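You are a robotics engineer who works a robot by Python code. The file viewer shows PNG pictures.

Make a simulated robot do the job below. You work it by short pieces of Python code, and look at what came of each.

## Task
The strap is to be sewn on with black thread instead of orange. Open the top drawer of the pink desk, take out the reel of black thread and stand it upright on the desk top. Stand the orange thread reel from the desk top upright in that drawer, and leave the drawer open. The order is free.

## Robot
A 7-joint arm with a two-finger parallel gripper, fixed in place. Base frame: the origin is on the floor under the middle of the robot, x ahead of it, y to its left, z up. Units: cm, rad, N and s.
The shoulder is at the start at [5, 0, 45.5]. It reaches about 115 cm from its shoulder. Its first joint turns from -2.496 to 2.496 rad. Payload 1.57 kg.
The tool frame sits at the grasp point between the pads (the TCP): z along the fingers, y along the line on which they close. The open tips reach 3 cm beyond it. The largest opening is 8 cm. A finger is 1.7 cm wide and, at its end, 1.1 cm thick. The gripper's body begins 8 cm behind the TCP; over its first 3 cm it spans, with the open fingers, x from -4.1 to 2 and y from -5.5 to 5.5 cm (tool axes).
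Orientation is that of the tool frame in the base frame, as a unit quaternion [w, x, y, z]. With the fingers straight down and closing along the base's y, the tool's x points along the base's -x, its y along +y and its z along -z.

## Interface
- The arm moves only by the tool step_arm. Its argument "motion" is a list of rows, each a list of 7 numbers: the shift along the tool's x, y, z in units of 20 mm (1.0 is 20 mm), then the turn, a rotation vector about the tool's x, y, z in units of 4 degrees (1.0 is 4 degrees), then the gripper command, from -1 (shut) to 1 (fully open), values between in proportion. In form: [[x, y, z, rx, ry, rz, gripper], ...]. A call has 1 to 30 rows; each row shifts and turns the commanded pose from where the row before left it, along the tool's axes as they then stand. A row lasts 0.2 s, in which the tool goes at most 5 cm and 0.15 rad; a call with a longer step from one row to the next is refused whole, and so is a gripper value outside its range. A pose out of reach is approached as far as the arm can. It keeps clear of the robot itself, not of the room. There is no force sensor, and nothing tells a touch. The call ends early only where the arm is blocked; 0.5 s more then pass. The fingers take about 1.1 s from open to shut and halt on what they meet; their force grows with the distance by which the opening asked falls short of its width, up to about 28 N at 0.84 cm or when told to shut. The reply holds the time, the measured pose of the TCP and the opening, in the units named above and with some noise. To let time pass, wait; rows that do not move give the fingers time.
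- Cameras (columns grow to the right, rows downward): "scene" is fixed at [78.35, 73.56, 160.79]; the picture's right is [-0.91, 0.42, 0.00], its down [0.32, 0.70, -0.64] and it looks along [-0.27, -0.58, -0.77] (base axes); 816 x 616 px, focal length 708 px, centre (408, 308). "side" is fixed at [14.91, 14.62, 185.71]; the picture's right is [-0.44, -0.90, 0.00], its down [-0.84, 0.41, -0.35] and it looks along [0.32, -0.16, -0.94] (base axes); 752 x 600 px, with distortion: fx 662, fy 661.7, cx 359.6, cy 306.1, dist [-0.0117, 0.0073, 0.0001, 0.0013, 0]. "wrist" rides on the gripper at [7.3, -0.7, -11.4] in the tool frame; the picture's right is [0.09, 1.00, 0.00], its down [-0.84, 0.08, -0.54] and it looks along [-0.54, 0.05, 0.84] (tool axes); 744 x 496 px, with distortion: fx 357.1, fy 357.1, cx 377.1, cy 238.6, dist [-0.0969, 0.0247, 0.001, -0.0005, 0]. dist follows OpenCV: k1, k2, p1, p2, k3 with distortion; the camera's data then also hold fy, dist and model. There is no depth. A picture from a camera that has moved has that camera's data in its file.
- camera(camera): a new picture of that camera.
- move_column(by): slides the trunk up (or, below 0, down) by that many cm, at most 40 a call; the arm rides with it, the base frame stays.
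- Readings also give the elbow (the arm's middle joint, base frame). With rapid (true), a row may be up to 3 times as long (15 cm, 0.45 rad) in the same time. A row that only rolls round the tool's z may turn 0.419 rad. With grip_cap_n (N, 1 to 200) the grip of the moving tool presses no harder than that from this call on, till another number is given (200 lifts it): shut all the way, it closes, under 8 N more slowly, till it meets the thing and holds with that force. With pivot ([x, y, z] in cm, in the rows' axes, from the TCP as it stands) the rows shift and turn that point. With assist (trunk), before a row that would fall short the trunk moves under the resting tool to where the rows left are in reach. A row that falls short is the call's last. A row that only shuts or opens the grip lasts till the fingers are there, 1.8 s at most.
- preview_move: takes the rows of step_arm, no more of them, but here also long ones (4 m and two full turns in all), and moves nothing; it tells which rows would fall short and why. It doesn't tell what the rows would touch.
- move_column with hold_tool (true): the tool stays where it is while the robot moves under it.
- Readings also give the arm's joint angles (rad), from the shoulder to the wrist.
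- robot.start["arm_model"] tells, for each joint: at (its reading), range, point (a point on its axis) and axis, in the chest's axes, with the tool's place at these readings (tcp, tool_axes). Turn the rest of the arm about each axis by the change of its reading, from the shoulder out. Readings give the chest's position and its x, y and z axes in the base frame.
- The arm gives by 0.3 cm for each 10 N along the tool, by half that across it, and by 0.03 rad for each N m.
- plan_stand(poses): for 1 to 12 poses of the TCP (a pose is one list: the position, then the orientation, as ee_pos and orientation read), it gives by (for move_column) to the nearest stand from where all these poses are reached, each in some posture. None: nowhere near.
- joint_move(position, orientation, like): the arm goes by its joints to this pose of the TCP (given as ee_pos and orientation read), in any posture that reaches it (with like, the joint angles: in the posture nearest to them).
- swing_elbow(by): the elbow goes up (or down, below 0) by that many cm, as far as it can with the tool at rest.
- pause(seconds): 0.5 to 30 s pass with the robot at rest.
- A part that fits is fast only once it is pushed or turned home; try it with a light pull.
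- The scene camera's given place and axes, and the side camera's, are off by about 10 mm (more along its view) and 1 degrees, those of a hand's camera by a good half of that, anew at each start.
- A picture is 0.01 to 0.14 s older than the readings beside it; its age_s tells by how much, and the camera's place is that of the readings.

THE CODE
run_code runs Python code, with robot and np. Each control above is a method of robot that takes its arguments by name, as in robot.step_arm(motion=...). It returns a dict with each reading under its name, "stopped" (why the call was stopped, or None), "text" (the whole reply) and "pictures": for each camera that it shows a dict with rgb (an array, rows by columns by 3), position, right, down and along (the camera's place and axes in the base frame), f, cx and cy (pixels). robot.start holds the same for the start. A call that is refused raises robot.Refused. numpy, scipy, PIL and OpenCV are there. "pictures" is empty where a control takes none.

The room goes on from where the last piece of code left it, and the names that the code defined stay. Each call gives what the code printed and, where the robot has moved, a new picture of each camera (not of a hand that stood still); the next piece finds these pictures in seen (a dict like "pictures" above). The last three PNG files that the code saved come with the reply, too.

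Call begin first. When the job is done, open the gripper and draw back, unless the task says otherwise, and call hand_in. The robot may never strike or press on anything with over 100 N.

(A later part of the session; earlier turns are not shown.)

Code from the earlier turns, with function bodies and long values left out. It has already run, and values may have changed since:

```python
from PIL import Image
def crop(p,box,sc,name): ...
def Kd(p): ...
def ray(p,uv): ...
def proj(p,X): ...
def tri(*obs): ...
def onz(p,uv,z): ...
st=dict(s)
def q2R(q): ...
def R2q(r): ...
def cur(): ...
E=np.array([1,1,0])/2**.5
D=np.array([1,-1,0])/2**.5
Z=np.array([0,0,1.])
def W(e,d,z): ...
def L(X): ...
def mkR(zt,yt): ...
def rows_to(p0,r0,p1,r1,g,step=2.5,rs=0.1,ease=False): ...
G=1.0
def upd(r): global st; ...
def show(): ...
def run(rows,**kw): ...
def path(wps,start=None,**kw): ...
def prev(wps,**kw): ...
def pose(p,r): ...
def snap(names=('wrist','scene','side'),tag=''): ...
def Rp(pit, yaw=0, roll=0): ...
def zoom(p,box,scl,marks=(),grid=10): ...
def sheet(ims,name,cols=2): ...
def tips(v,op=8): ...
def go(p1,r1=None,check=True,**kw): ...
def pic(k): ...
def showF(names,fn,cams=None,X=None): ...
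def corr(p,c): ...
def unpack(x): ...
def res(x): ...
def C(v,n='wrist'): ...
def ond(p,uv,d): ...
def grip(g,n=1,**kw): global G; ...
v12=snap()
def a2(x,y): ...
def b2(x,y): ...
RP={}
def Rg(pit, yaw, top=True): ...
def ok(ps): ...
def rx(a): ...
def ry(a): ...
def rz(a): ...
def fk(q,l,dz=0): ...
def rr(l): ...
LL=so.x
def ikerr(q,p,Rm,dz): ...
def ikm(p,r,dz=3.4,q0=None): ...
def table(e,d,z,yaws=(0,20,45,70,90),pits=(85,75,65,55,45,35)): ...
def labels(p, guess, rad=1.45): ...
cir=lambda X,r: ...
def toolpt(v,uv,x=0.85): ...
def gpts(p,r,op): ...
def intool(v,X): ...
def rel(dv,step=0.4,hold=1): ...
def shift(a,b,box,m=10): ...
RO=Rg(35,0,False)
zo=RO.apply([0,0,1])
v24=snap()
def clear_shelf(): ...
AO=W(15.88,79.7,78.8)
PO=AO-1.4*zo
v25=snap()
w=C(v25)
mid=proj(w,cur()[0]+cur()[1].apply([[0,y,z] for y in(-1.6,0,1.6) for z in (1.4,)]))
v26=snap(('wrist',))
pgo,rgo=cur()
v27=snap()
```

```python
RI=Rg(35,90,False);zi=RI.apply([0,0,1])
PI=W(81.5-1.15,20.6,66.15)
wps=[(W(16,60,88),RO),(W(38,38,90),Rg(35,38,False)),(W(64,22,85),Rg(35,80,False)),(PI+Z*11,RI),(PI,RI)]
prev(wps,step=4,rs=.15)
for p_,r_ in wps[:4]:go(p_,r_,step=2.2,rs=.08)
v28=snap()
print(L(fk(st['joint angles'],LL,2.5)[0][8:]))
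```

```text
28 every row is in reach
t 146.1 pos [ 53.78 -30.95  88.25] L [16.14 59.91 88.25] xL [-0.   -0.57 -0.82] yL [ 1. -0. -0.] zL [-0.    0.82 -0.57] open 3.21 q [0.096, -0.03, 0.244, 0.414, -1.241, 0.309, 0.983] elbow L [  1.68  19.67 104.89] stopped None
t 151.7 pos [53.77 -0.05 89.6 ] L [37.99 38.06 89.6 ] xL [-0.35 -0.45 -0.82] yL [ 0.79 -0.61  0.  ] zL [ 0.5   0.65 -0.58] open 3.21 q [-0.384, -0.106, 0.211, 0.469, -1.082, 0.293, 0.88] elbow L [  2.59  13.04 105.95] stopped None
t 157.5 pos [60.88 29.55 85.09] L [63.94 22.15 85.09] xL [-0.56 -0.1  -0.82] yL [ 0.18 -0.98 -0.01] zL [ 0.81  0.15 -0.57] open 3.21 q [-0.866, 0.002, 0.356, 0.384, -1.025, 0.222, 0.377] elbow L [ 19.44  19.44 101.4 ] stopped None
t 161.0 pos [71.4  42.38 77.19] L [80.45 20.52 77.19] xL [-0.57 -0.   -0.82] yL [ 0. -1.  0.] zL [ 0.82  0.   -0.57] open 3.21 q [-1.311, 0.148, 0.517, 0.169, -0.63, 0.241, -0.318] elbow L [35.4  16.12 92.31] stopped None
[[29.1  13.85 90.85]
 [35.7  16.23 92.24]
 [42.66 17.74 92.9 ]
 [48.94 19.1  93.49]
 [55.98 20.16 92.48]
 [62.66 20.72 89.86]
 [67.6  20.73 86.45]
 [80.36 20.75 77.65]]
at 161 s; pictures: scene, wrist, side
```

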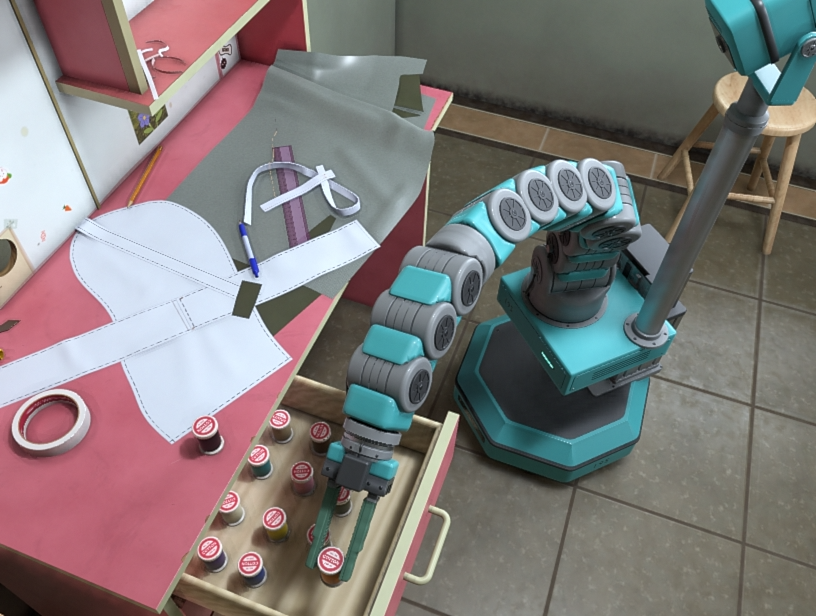

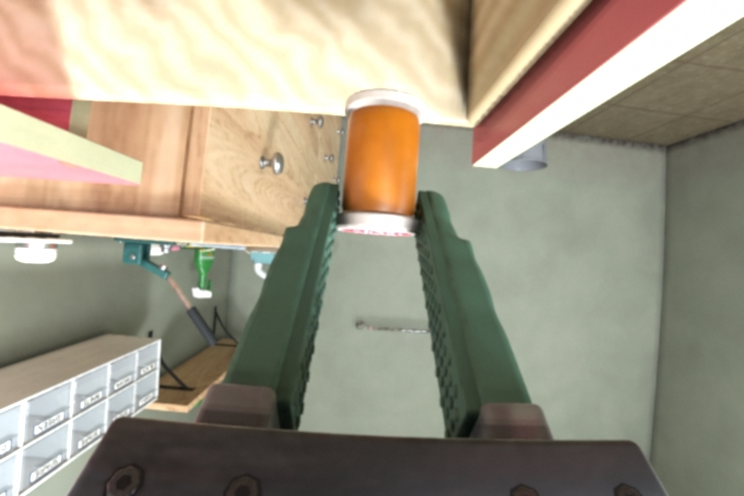

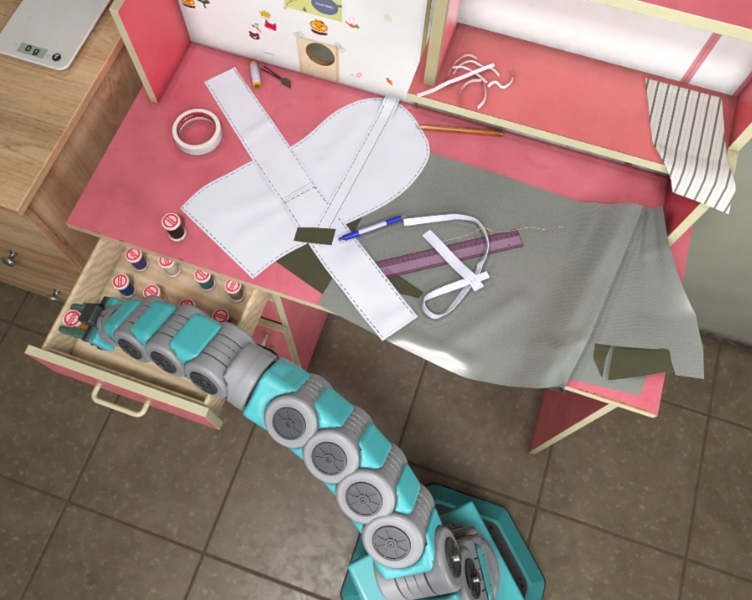

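```python
go(PI+Z*3.0,RI,step=1.0)
v29=snap()
print('cam',L(C(v29)['position']))
print(L(fk(st['joint angles'],LL,2.5)[0][8:]))
sheet([zoom(v29['scene'],(260,420,470,616),5,[],20),zoom(v29['side'],(40,270,260,430),4.5,[],20)],'a.png',2)
```

```text
t 164.4 pos [71.29 42.09 69.  ] L [80.17 20.65 69.  ] xL [-0.58  0.01 -0.82] yL [-0.01 -1.   -0.  ] zL [ 0.82 -0.   -0.58] open 3.21 q [-1.169, 0.159, 0.527, 0.251, -0.702, 0.157, -0.241] elbow L [35.84 18.54 88.99] stopped None
cam [67.43 21.26 69.67]
[[29.18 16.35 88.95]
 [36.01 18.49 89.  ]
 [43.04 19.25 87.91]
 [49.38 19.94 86.93]
 [56.21 20.47 84.77]
 [62.65 20.74 81.58]
 [67.56 20.74 78.12]
 [80.24 20.75 69.21]]
at 164 s; pictures: scene, wrist, side
```

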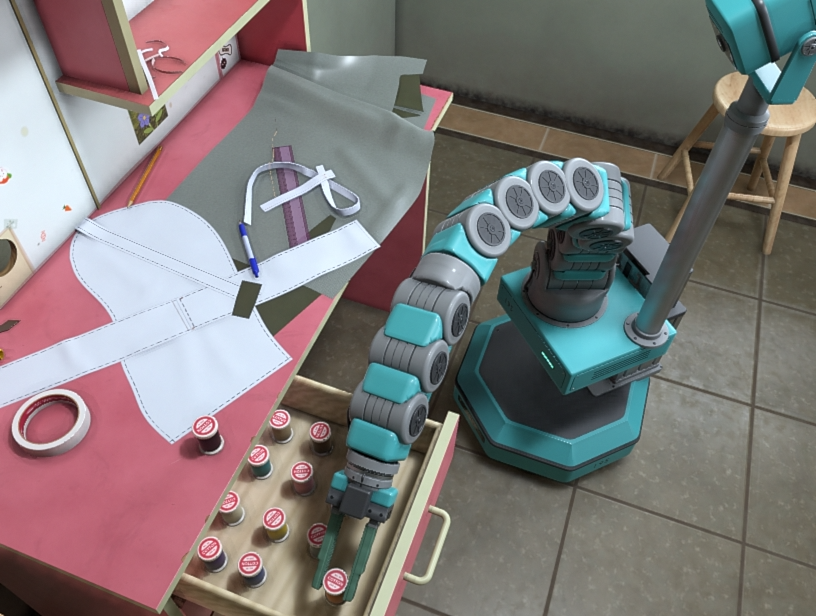

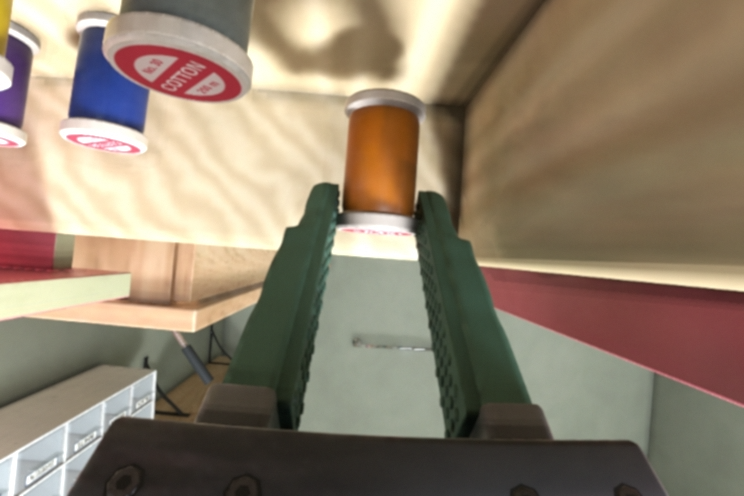

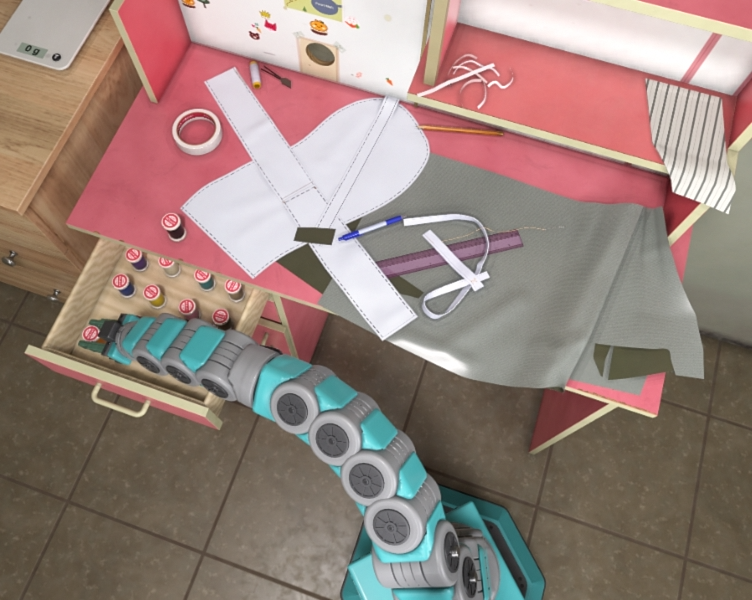

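```python
rel(-Z*(cur()[0][2]-66.8),0.5,2)
vs=[snap(('wrist',))];zs=[cur()[0][2]]
uvb=proj(C(vs[0]),RP['blue'])[0].astype(int);bg=(max(12,uvb[0]-40),uvb[1]-18,uvb[0]+45,uvb[1]+15);rb=(345,85,420,125);print(bg)
for k in range(6):
    rel(-Z*0.2,0.1,2);vs.append(snap(('wrist',)))
    a,b=shift(vs[-2],vs[-1],bg),shift(vs[-2],vs[-1],rb);print(a,b)
    if (a[1]-b[1]<1.5 and cur()[0][2]<66.45) or cur()[0][2]<65.9:break
sheet([zoom(v['wrist'],(310,50,460,260),3,[],20) for v in (vs[0],vs[-2],vs[-1])],'a.png',3)
```

```text
t 166.5 pos [71.29 42.3  66.86] L [80.32 20.5  66.86] xL [-0.58  0.01 -0.82] yL [-0.01 -1.   -0.  ] zL [ 0.82 -0.   -0.58] open 3.21 q [-1.152, 0.166, 0.534, 0.264, -0.709, 0.14, -0.236] elbow L [36.52 18.86 87.95] stopped None
(np.int64(54), np.int64(173), np.int64(139), np.int64(206))
t 168.0 pos [71.3  42.22 66.66] L [80.27 20.56 66.66] xL [-0.58  0.01 -0.82] yL [-0.01 -1.   -0.  ] zL [ 0.82 -0.   -0.58] open 3.21 q [-1.148, 0.166, 0.534, 0.265, -0.712, 0.136, -0.236] elbow L [36.27 19.11 87.66] stopped None
[1.17 7.65] [0.14 0.16]
t 169.8 pos [71.47 42.31 66.49] L [80.45 20.62 66.49] xL [-0.58  0.01 -0.82] yL [-0.01 -1.   -0.  ] zL [ 0.82 -0.   -0.58] open 3.21 q [-1.155, 0.168, 0.538, 0.262, -0.702, 0.138, -0.25] elbow L [36.35 19.06 87.7 ] stopped None
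[-0.52  2.79] [-0.11  0.16]
t 171.3 pos [71.27 42.28 66.21] L [80.29 20.5  66.21] xL [-0.58  0.01 -0.82] yL [-0.01 -1.   -0.  ] zL [ 0.82 -0.   -0.58] open 3.21 q [-1.143, 0.168, 0.536, 0.267, -0.716, 0.133, -0.232] elbow L [36.36 18.95 88.04] stopped None
[-1.41  7.85] [0.03 0.9 ]
t 172.8 pos [71.39 42.12 66.11] L [80.26 20.7  66.11] xL [-0.58  0.01 -0.82] yL [-0.01 -1.   -0.  ] zL [ 0.82 -0.01 -0.58] open 3.21 q [-1.143, 0.168, 0.538, 0.267, -0.712, 0.131, -0.237] elbow L [36.12 19.37 87.49] stopped None
[0.1  4.86] [0.15 0.68]
t 174.3 pos [71.4  42.1  66.09] L [80.26 20.72 66.09] xL [-0.57  0.   -0.82] yL [-0.01 -1.    0.  ] zL [ 0.82 -0.   -0.57] open 3.21 q [-1.145, 0.169, 0.539, 0.267, -0.709, 0.129, -0.243] elbow L [36.32 19.02 87.6 ] stopped None
[0.62 1.23] [0.06 0.04]
at 174 s; pictures: scene, wrist, side, a.png
```

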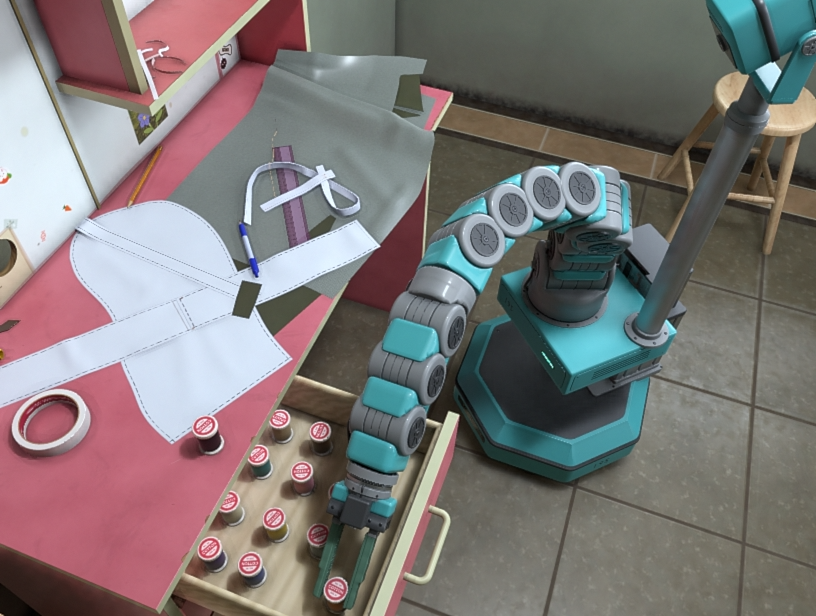

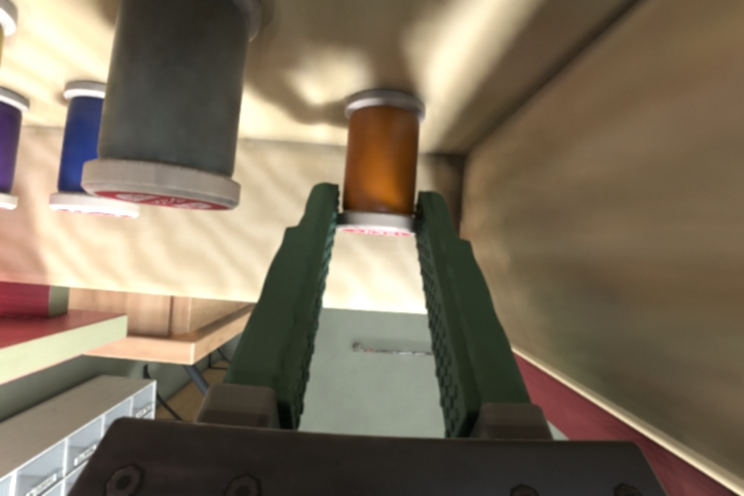

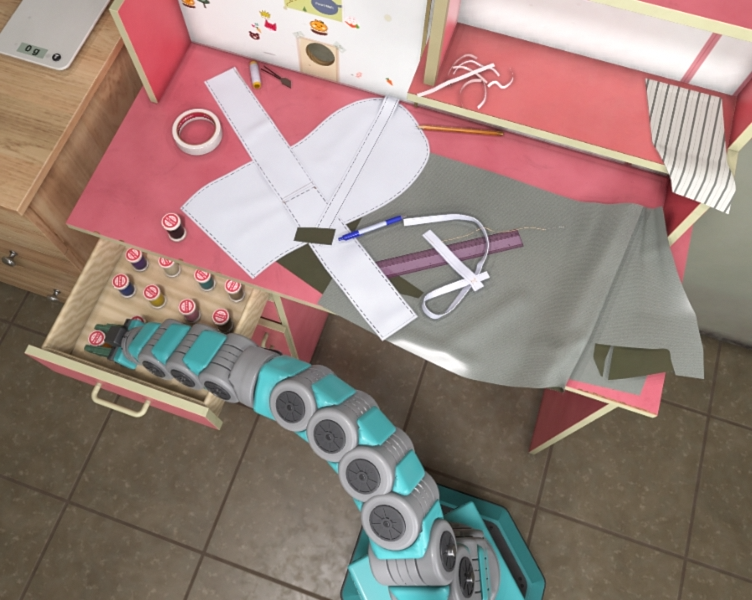

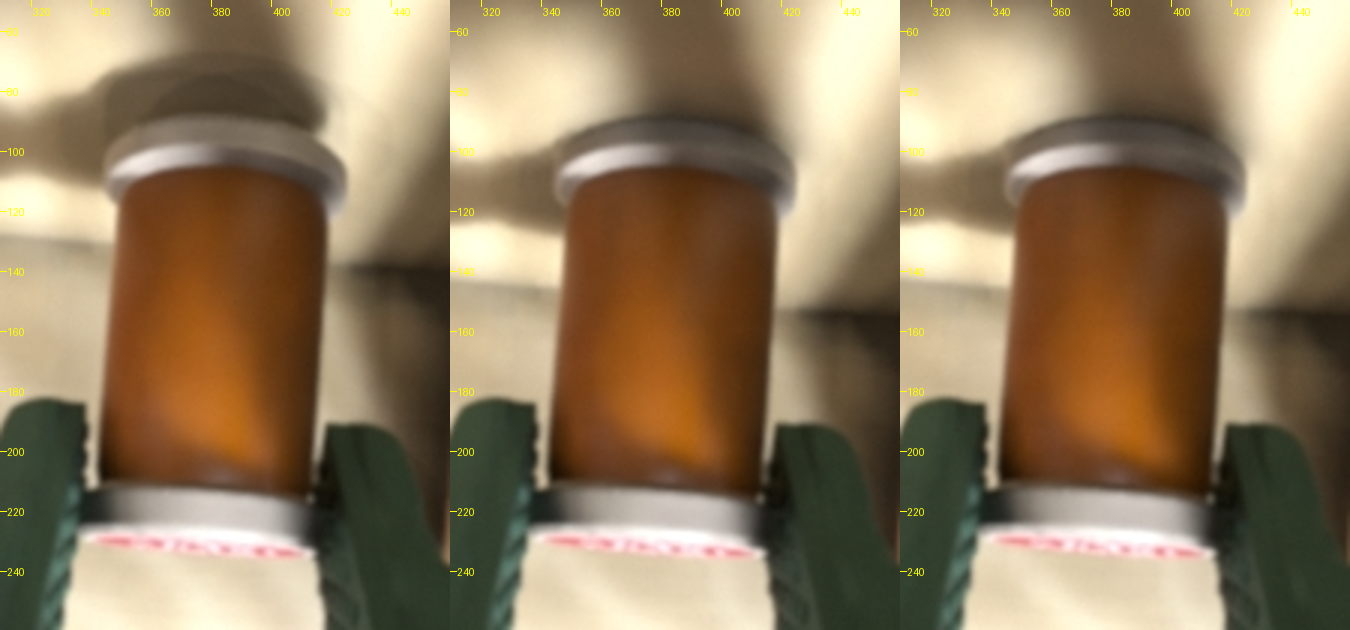

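```python
grip(0.15);run([[0,0,0,0,0,0,G]]*2)
va=snap(('wrist',))
rel(Z*3.5-E*0.8,0.7)
vb=snap(('wrist',))
p,r=cur()
go(p+Z*12-E*5,RI,step=1.8)
v30=snap()
sheet([zoom(v['wrist'],(280,0,500,260),3,[],20) for v in (va,vb)],'a.png',2)
```

```text
t 175.1 pos [71.52 42.24 65.85] L [80.44 20.7  65.85] xL [-0.58  0.   -0.82] yL [-0. -1.  0.] zL [ 0.82 -0.   -0.58] open 4.59 q [-1.143, 0.169, 0.539, 0.269, -0.71, 0.129, -0.243] elbow L [36.54 19.17 87.3 ] stopped None
t 177.9 pos [70.73 41.6  69.45] L [79.43 20.6  69.45] xL [-0.58  0.   -0.82] yL [-0.01 -1.    0.  ] zL [ 0.82 -0.01 -0.58] open 4.59 q [-1.117, 0.152, 0.51, 0.271, -0.721, 0.148, -0.201] elbow L [35.16 19.25 89.84] stopped None
t 180.8 pos [67.34 37.99 81.34] L [74.48 20.75 81.34] xL [-0.58 -0.   -0.82] yL [ 0.01 -1.   -0.  ] zL [ 0.82  0.01 -0.58] open 4.59 q [-1.063, 0.093, 0.426, 0.271, -0.709, 0.223, -0.124] elbow L [29.44 18.83 97.1 ] stopped None
at 181 s; pictures: scene, wrist, side, a.png
```

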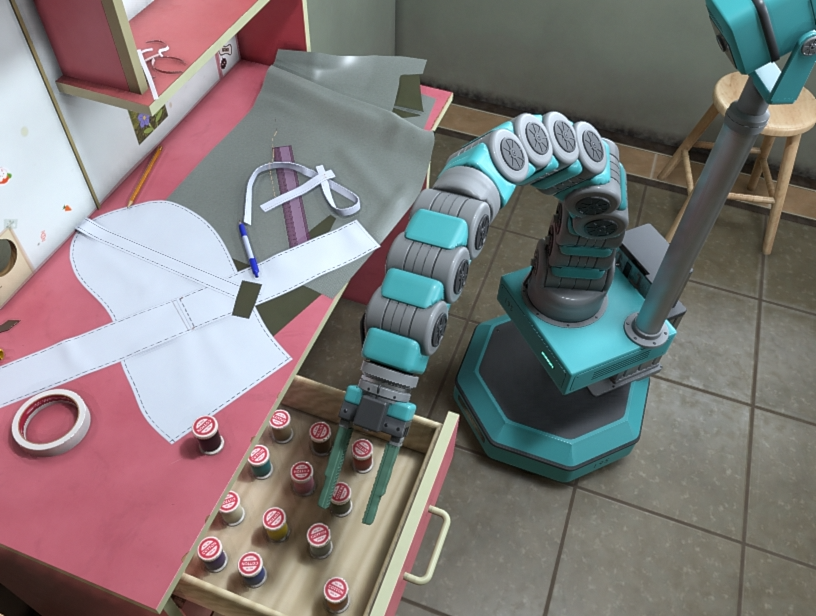

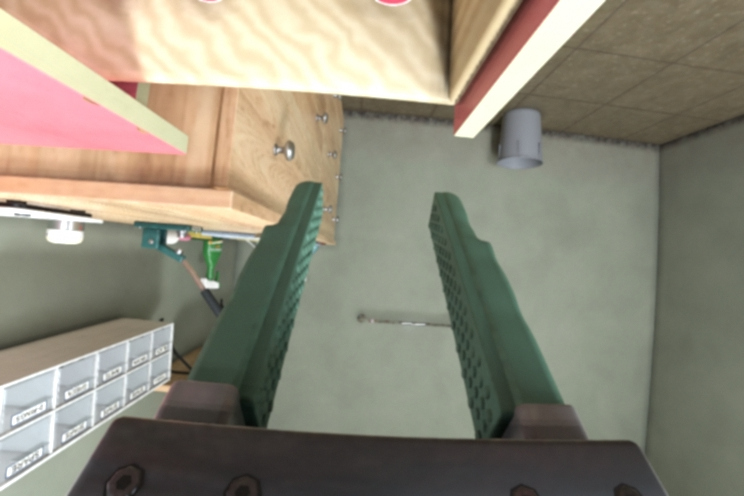

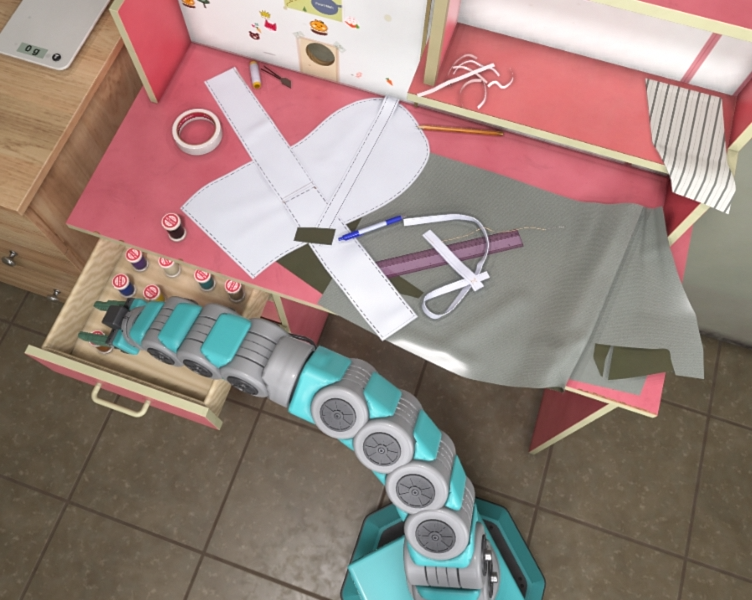

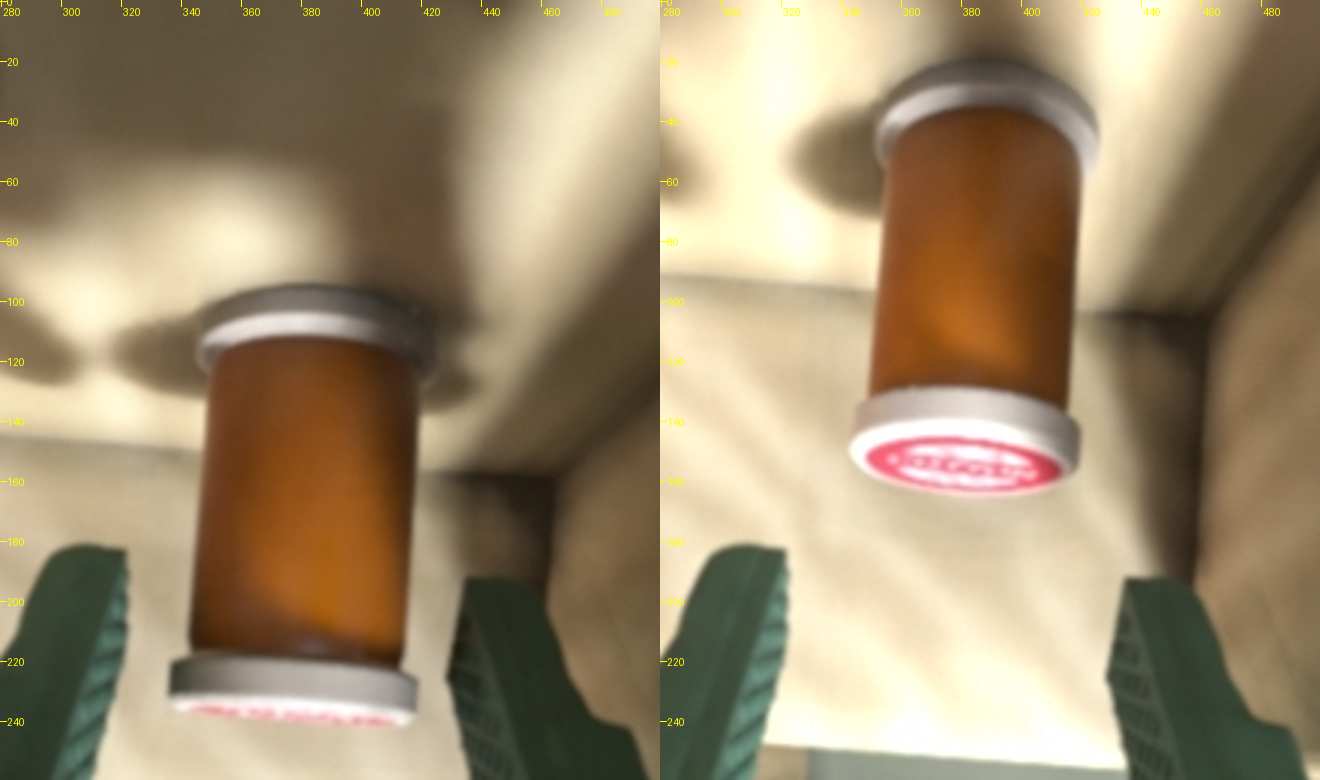

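```python
go(W(52,14,88),Rg(58,72,False),step=2.5)
grip(1.0,grip_cap_n=200)
upd(robot.pause(seconds=2))
vf=snap()
for k,g in list(RP.items())[1:]+[('orange',W(81.5,20.7,65.65)),('black on desk',W(72.3,42.7,79.15))]:
    try:
        now=[labels(C(vf,n),g) for n in('scene','side')]
        Xn,er=tri((C(vf,'scene'),now[0]),(C(vf,'side'),now[1]))
        print(k,L(Xn),'moved px',np.round([np.linalg.norm(a-labels(C(v12,n),g)) for a,n in zip(now,('scene','side'))],1) if k in RP else '')
    except Exception as e:print(k,e)
for n,fn in(('scene','a.png'),('side','b.png')):
    d=np.abs(vf[n]['rgb'].astype(int)-v12[n]['rgb'].astype(int)).clip(0,85)*3
    Image.fromarray(d.astype(np.uint8)).save(fn)
zoom(vf['scene'],(160,370,470,616),4,[],0).save('c.png')
```

```text
t 184.6 pos [46.67 26.83 87.82] L [51.97 14.03 87.82] xL [-0.81 -0.26 -0.53] yL [ 0.31 -0.95 -0.  ] zL [ 0.51  0.16 -0.85] open 4.59 q [-0.983, -0.026, 0.194, 0.34, -0.63, 0.443, 0.422] elbow L [ 14.93  11.58 107.85] stopped None
t 185.5 pos [46.68 26.83 87.83] L [51.98 14.04 87.83] xL [-0.81 -0.26 -0.53] yL [ 0.31 -0.95 -0.  ] zL [ 0.5   0.17 -0.85] open 8.0 q [-0.984, -0.026, 0.194, 0.339, -0.63, 0.445, 0.421] elbow L [ 14.93  11.58 107.85] stopped None
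grey [75.73 25.84 65.6 ] moved px [0.6 0.2]
olive [69.03 25.64 65.59] moved px [0.6 0.2]
red [61.42 25.36 65.53] moved px [0.5 0.3]
brown [61.02 32.47 65.53] moved px [0.5 0.2]
pink [68.03 32.15 65.57] moved px [0.5 0.2]
yellow [75.84 32.64 65.61] moved px [0.6 0.2]
blue [82.64 32.74 65.62] moved px [0.6 0.2]
purple [82.75 38.78 65.62] moved px [0.5 0.1]
teal [67.97 39.09 65.63] moved px [0.2 0.1]
tan [61.36 39.01 65.56] moved px [0.3 0. ]
cream [75.87 40.38 65.53] moved px [0.3 0. ]
orange [81.62 20.61 65.61] moved px 
black on desk [72.35 42.7  79.29] moved px
at 188 s; pictures: scene, wrist, side, a.png, b.png, c.png
```

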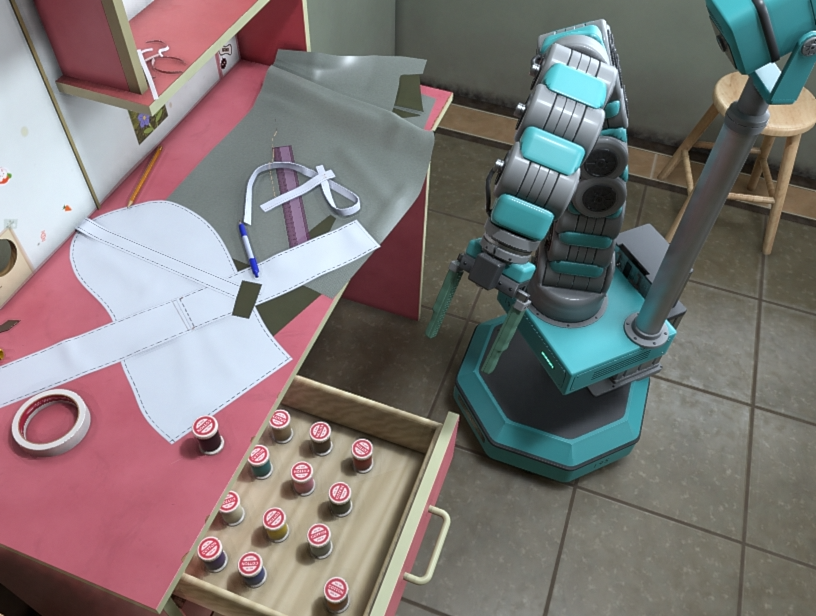

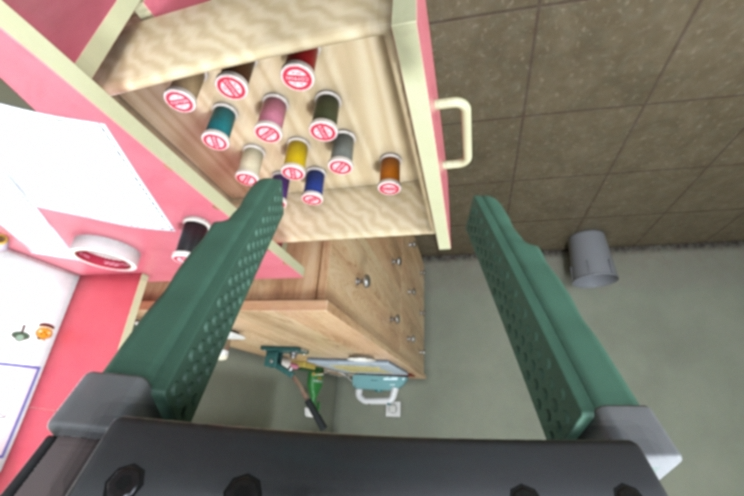

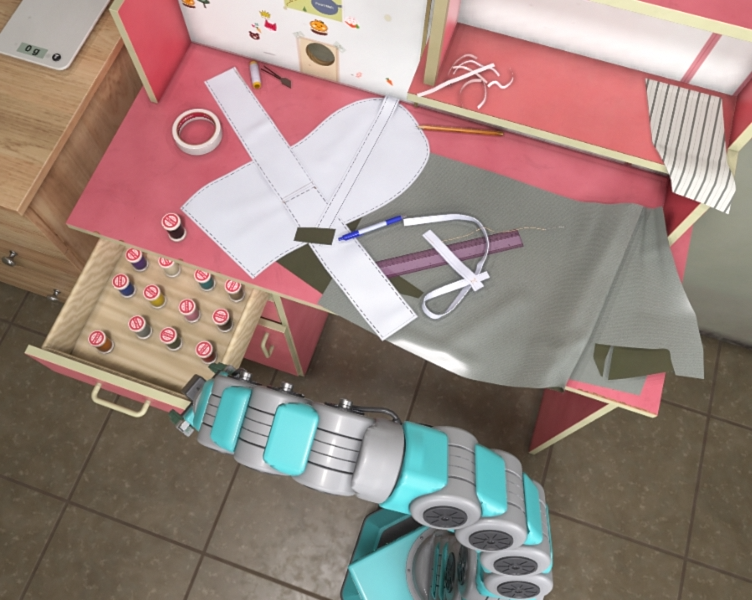

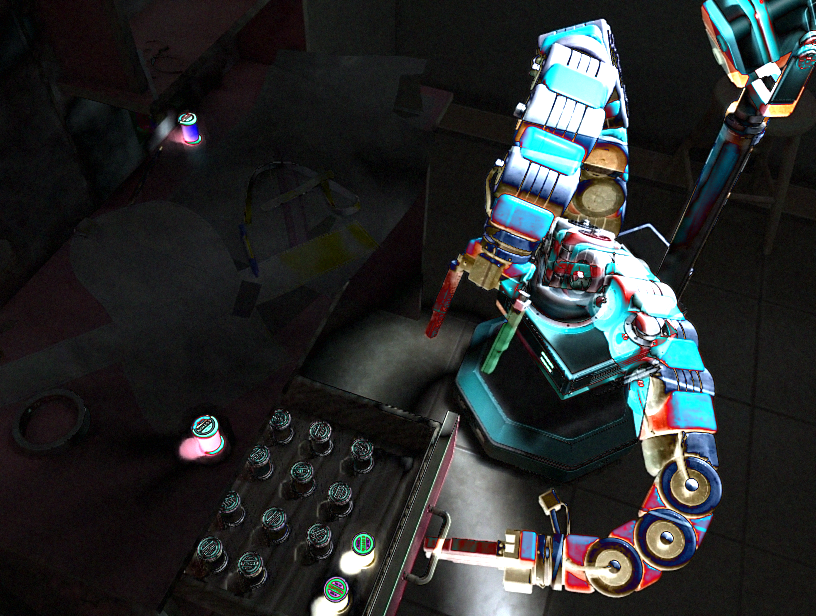

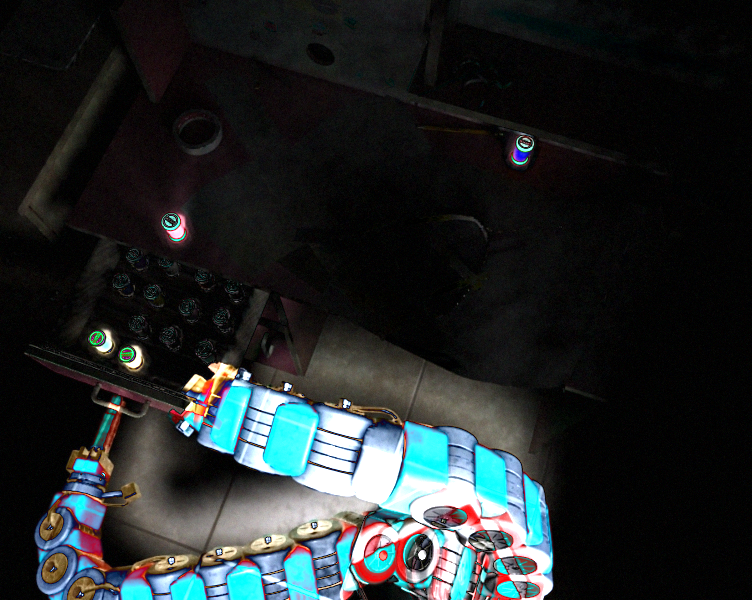

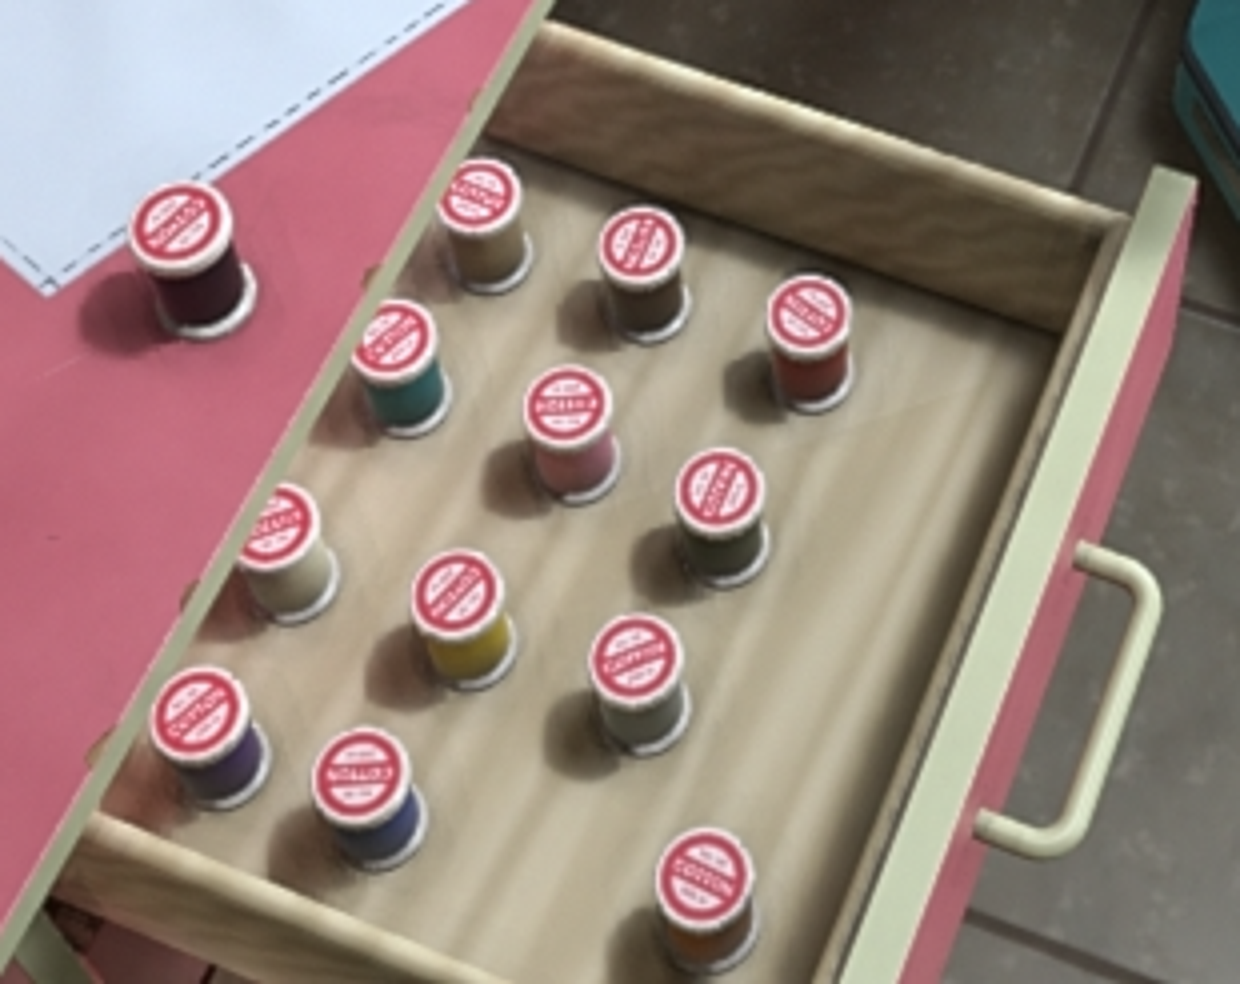

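Request:
hand_in()

```text
Handed in.
```

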